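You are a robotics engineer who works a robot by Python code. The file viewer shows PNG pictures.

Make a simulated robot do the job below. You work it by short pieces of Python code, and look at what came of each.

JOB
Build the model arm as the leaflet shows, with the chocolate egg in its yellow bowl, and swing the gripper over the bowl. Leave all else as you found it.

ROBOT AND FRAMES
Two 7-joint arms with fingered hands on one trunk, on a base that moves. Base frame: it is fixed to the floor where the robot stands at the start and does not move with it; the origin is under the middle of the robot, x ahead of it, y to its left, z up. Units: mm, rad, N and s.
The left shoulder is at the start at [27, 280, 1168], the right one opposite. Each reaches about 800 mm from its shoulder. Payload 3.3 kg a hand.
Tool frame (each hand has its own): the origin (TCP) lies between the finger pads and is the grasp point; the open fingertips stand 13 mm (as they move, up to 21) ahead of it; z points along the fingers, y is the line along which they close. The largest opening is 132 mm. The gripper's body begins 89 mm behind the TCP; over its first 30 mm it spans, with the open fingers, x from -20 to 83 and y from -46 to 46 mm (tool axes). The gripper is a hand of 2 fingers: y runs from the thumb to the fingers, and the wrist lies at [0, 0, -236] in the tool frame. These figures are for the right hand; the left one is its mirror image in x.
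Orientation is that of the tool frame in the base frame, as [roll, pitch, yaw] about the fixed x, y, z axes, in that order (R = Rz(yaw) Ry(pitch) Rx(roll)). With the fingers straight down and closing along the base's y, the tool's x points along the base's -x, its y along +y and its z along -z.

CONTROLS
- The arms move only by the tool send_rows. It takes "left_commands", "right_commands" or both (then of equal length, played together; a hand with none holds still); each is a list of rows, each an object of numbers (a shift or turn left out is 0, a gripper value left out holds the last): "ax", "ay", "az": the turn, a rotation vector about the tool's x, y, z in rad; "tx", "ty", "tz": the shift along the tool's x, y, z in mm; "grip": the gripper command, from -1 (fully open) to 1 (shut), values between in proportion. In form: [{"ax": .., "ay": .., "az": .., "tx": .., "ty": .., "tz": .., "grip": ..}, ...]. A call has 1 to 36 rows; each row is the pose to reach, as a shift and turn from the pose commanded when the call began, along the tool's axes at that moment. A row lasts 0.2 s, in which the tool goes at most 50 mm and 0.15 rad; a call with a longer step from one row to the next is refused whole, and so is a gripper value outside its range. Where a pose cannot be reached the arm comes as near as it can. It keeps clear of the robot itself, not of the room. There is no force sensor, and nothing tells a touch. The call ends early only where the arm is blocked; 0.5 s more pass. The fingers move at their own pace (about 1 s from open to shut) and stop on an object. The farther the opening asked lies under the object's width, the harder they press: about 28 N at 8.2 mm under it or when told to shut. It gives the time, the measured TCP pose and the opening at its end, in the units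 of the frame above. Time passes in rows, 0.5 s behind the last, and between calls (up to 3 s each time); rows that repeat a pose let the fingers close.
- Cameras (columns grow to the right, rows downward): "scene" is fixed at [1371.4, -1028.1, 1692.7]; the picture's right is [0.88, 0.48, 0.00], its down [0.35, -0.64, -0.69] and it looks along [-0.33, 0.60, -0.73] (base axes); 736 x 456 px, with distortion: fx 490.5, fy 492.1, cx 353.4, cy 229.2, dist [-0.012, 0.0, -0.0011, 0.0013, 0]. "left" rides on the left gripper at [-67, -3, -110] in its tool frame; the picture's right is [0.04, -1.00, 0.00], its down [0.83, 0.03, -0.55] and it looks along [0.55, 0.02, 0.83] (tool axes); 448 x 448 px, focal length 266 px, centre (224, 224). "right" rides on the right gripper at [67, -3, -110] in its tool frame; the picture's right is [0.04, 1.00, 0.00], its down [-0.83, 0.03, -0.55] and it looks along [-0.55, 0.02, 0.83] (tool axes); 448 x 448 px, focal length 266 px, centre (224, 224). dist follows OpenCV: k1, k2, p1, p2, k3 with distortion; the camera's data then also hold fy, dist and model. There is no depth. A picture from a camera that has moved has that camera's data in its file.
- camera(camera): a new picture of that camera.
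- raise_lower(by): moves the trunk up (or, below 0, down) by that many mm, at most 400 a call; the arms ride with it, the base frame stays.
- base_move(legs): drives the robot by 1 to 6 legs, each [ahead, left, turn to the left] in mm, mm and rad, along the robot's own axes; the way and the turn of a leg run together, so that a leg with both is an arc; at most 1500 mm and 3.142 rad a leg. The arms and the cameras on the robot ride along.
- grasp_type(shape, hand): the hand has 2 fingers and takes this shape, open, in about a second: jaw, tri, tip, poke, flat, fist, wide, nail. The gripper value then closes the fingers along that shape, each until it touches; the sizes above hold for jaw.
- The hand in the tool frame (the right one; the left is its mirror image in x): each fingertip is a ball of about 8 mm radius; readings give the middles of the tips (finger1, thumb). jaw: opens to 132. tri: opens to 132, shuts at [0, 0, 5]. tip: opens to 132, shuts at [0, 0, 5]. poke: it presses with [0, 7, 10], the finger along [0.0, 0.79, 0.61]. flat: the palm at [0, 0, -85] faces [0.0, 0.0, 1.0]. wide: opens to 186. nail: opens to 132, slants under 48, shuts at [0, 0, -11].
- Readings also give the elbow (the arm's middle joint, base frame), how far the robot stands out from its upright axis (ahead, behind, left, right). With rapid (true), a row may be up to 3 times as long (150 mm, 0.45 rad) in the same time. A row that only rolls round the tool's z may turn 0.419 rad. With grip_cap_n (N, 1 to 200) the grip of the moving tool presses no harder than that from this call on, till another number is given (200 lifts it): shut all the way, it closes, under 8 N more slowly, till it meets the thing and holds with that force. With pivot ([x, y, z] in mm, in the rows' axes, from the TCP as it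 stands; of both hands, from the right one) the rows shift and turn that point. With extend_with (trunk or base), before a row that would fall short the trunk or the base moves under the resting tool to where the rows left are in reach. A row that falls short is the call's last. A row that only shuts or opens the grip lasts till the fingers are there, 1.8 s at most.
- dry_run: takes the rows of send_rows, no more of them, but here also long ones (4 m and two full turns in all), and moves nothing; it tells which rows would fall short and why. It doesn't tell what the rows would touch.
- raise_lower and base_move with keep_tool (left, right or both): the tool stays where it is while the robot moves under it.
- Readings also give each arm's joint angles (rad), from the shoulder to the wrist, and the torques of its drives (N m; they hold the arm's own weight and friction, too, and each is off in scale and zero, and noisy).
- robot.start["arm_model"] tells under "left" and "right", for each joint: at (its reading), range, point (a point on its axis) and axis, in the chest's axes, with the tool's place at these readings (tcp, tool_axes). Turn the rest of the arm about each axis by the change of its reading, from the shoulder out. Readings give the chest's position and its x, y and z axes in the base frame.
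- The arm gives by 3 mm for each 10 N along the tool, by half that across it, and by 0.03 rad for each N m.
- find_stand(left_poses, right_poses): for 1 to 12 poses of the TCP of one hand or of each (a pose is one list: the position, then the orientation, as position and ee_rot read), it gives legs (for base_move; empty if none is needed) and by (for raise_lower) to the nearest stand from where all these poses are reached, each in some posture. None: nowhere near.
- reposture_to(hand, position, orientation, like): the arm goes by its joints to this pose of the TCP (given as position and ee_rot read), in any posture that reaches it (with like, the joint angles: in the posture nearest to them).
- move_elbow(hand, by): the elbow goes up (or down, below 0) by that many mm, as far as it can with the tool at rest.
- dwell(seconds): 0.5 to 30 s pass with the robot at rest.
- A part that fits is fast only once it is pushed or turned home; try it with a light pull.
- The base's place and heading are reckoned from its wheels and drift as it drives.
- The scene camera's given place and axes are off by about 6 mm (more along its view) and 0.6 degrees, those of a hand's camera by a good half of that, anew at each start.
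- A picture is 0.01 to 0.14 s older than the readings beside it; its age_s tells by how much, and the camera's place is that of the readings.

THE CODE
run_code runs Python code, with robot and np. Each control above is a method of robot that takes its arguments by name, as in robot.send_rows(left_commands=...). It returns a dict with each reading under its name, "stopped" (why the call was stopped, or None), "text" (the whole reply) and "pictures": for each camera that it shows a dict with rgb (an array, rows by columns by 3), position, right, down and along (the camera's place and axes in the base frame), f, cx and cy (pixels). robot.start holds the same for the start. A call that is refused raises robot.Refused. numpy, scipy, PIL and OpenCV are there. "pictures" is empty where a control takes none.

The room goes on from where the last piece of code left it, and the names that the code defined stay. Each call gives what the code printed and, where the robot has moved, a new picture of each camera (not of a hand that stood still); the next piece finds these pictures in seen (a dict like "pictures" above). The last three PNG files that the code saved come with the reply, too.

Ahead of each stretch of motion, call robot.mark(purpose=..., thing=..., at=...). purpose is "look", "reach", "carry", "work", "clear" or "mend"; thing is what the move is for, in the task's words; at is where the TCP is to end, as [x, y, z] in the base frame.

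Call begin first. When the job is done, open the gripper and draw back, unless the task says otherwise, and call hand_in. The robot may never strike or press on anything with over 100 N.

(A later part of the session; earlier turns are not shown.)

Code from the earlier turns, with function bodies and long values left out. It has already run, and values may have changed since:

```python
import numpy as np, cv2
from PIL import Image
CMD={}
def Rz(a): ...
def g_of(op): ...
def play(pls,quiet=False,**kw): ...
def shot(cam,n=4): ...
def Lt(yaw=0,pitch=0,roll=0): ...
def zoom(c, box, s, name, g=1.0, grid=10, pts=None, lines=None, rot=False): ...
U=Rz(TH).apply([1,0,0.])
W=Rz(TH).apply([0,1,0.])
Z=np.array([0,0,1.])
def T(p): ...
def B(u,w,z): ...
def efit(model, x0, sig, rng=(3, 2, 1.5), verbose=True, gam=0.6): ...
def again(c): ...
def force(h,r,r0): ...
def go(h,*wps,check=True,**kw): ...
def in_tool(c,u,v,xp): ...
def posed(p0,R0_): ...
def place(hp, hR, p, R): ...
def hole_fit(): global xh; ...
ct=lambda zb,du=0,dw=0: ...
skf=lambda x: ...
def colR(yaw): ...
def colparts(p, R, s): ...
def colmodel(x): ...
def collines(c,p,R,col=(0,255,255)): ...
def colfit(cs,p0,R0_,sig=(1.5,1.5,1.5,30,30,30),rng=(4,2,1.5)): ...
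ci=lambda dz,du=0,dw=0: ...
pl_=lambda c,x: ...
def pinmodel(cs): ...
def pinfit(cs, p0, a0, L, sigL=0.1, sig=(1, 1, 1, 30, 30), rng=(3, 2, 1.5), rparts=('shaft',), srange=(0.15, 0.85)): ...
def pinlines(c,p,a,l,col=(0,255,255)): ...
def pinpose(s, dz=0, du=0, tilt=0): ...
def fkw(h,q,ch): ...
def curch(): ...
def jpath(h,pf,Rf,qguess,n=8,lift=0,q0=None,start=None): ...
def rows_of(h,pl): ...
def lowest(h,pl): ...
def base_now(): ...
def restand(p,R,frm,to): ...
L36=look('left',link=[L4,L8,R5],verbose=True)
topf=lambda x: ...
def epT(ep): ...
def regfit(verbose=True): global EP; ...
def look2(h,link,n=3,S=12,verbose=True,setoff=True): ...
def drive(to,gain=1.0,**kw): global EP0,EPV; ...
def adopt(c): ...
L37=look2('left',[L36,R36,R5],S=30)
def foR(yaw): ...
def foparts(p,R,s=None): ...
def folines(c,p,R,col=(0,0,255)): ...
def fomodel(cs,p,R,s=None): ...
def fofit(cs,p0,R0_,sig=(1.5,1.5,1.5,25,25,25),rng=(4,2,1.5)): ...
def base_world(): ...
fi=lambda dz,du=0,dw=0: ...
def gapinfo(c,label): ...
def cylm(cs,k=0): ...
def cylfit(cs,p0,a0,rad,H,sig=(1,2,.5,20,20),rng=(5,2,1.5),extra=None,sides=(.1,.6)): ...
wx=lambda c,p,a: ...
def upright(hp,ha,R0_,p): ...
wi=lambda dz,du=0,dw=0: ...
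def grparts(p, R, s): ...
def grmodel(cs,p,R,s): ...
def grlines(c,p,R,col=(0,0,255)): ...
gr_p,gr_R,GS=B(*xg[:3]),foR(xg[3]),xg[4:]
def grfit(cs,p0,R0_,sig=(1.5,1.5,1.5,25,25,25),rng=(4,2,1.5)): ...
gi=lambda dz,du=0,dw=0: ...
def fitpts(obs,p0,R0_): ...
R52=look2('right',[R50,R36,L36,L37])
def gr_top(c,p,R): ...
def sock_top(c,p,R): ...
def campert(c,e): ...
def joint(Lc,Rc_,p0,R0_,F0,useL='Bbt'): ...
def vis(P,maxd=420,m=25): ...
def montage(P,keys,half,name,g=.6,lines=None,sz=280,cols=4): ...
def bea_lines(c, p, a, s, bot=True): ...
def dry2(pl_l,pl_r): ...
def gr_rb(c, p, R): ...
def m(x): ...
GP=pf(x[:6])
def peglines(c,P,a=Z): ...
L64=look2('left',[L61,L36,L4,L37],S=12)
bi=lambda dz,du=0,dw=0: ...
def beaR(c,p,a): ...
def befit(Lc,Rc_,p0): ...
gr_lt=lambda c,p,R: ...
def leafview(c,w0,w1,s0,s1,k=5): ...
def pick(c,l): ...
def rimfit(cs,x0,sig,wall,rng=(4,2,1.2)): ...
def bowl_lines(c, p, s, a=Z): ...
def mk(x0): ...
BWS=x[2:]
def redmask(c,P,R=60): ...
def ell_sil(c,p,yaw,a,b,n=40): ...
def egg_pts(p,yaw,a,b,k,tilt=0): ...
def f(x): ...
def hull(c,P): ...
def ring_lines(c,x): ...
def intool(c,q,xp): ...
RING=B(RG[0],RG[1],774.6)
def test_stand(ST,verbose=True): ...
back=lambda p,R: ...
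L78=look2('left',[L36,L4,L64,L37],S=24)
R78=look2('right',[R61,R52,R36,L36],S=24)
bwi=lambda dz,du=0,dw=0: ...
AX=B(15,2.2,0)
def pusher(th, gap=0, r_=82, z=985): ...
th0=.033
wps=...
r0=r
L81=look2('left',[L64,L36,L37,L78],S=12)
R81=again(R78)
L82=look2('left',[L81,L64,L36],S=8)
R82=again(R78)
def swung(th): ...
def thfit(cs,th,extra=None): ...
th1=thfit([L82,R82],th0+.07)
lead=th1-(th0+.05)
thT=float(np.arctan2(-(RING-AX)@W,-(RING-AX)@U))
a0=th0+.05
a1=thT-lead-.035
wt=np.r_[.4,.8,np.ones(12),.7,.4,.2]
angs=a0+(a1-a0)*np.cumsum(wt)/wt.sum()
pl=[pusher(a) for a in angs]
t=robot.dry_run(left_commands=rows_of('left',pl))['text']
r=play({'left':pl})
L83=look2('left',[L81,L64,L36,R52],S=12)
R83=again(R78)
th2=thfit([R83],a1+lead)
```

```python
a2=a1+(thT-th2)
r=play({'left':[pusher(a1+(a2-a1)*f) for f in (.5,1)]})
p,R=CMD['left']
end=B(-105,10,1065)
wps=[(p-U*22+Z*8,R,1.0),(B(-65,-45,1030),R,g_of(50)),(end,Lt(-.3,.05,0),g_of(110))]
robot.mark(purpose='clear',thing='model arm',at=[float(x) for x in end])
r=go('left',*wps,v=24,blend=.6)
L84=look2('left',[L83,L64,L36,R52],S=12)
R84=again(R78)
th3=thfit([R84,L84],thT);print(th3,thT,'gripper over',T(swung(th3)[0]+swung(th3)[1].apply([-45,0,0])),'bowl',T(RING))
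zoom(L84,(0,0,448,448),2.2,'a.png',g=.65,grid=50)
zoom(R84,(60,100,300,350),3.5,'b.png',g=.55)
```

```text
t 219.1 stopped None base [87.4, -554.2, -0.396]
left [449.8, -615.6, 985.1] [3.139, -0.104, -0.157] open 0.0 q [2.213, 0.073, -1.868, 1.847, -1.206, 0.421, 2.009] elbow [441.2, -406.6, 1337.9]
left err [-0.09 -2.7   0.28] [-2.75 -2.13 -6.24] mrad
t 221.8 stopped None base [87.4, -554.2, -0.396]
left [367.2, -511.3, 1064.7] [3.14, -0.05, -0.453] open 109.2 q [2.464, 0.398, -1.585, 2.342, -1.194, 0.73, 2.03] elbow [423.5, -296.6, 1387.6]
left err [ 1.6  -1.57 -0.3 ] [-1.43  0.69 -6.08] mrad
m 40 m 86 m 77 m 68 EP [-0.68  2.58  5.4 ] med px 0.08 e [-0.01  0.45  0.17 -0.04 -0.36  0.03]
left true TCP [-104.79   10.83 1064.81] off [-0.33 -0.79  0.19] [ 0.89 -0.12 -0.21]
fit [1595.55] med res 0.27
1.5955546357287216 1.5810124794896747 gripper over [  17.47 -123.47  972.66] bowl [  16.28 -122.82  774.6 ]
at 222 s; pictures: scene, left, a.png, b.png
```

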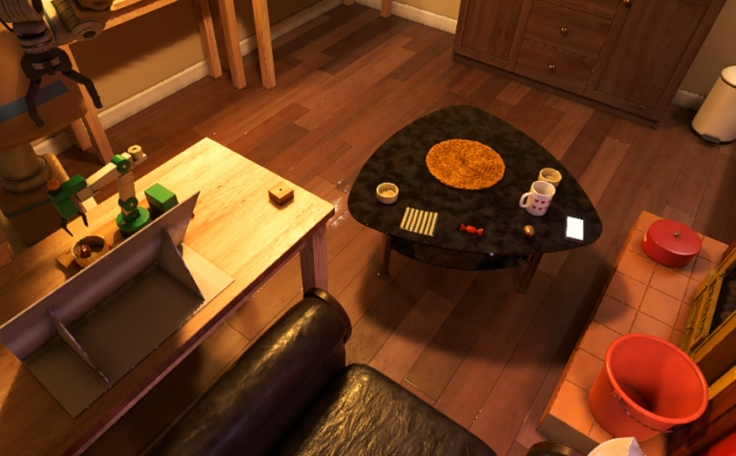

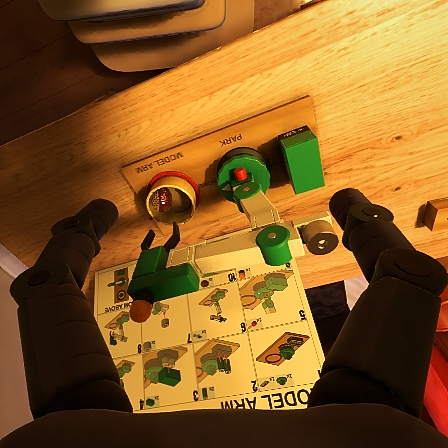

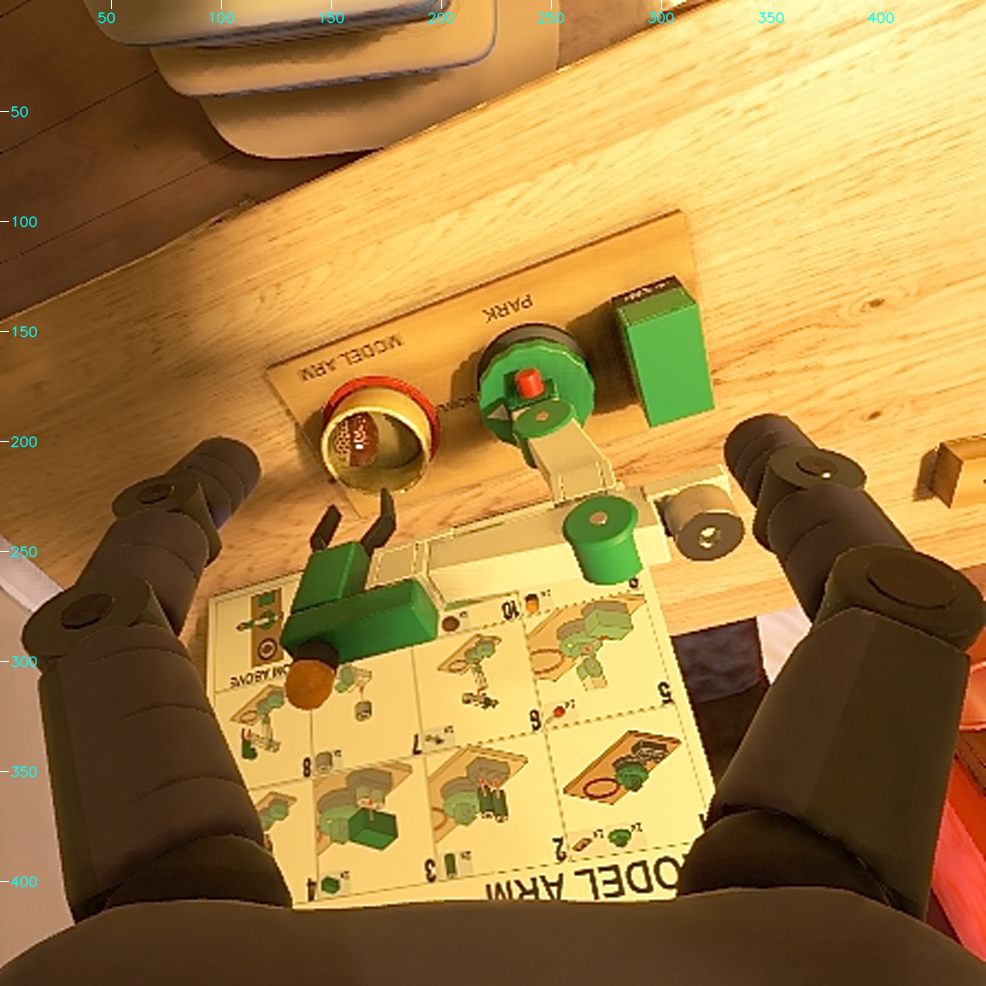

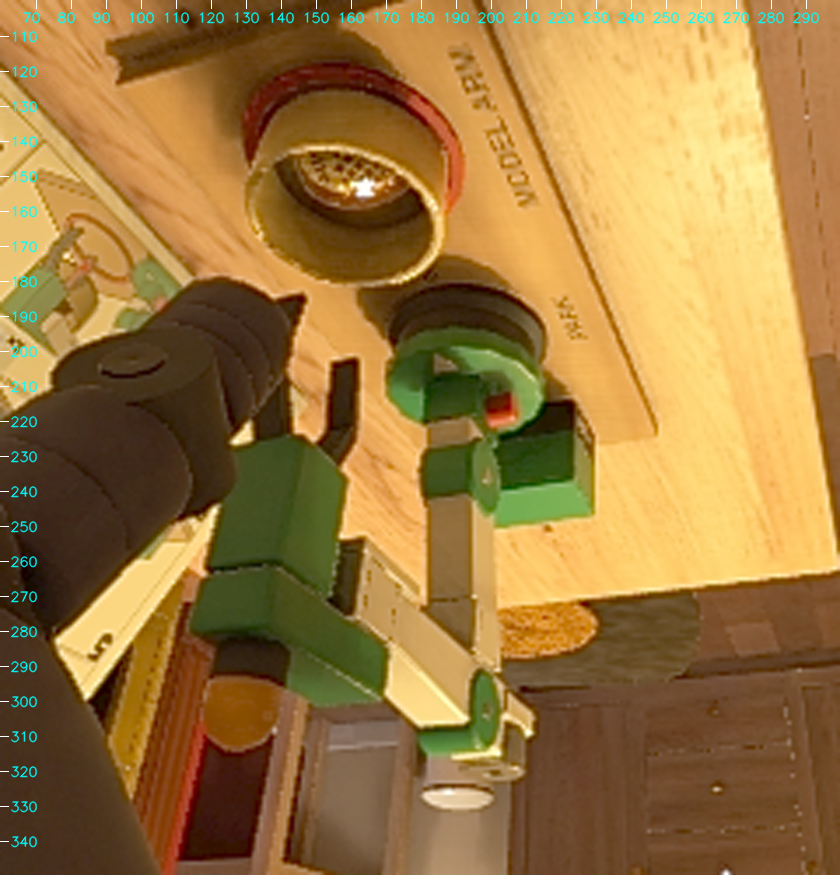

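```python
S1=shot('scene',4)['rgb'];S0=robot.start['pictures']['scene']['rgb']
Image.fromarray(np.vstack([cv2.resize(np.array(a,np.uint8),None,fx=1.3,fy=1.3,interpolation=cv2.INTER_CUBIC) for a in (S0,S1)])).save('a.png')
L85=again(L84);R85=again(R78)
print(thfit([R85,L85],th3))
zoom(L85,(110,130,350,340),4,'b.png',g=.6,grid=50)
```

```text
fit [1595.78] med res 0.29
1.5957809077813836
at 222 s; pictures: a.png, b.png
```

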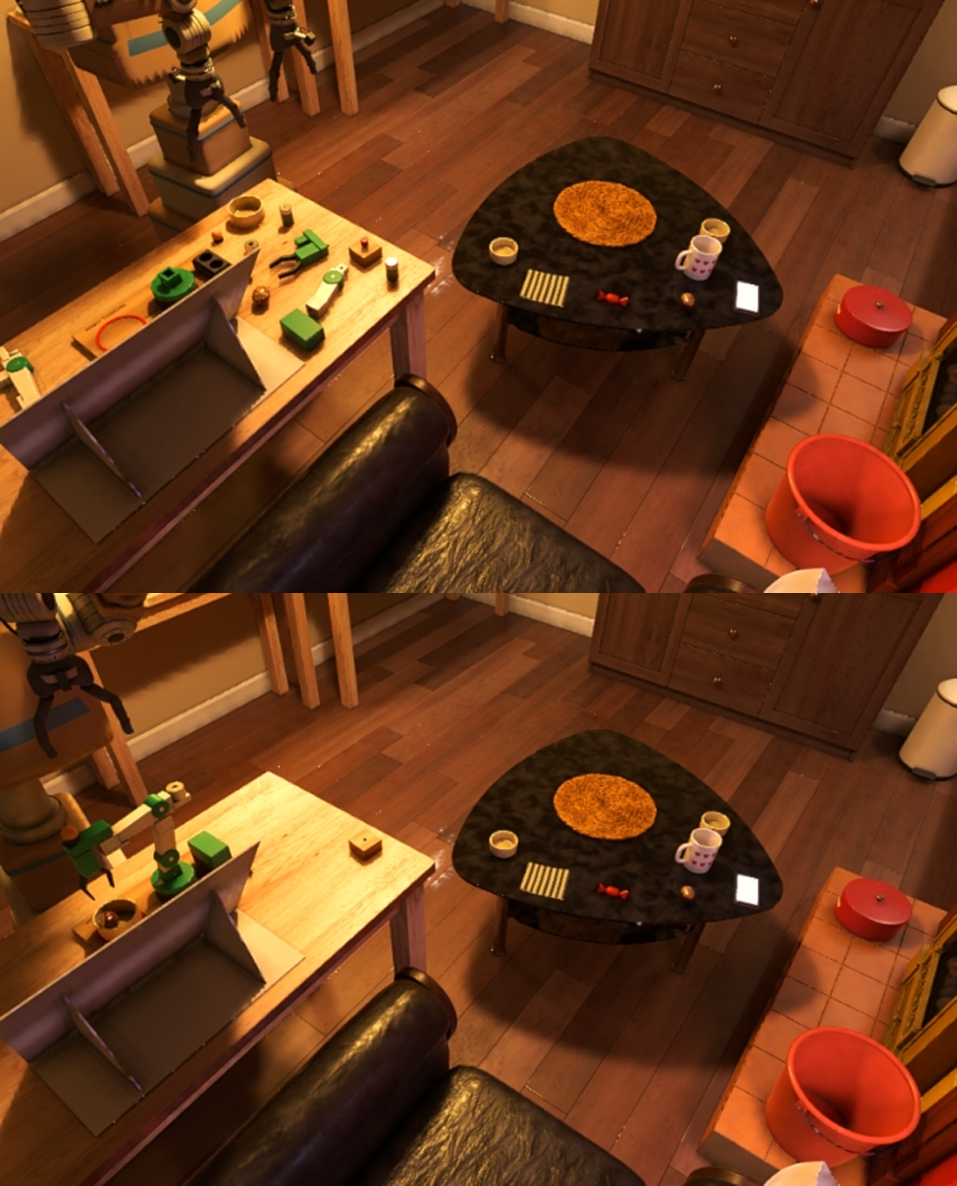

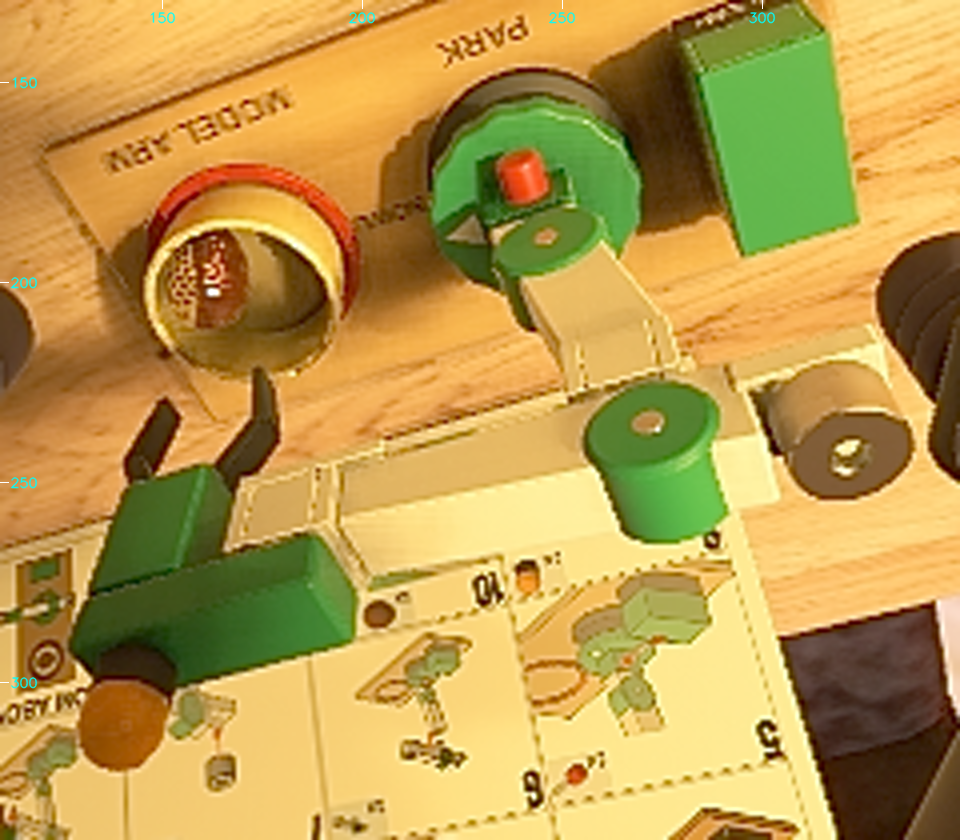

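Request:
hand_in()

```text
Handed in.
```

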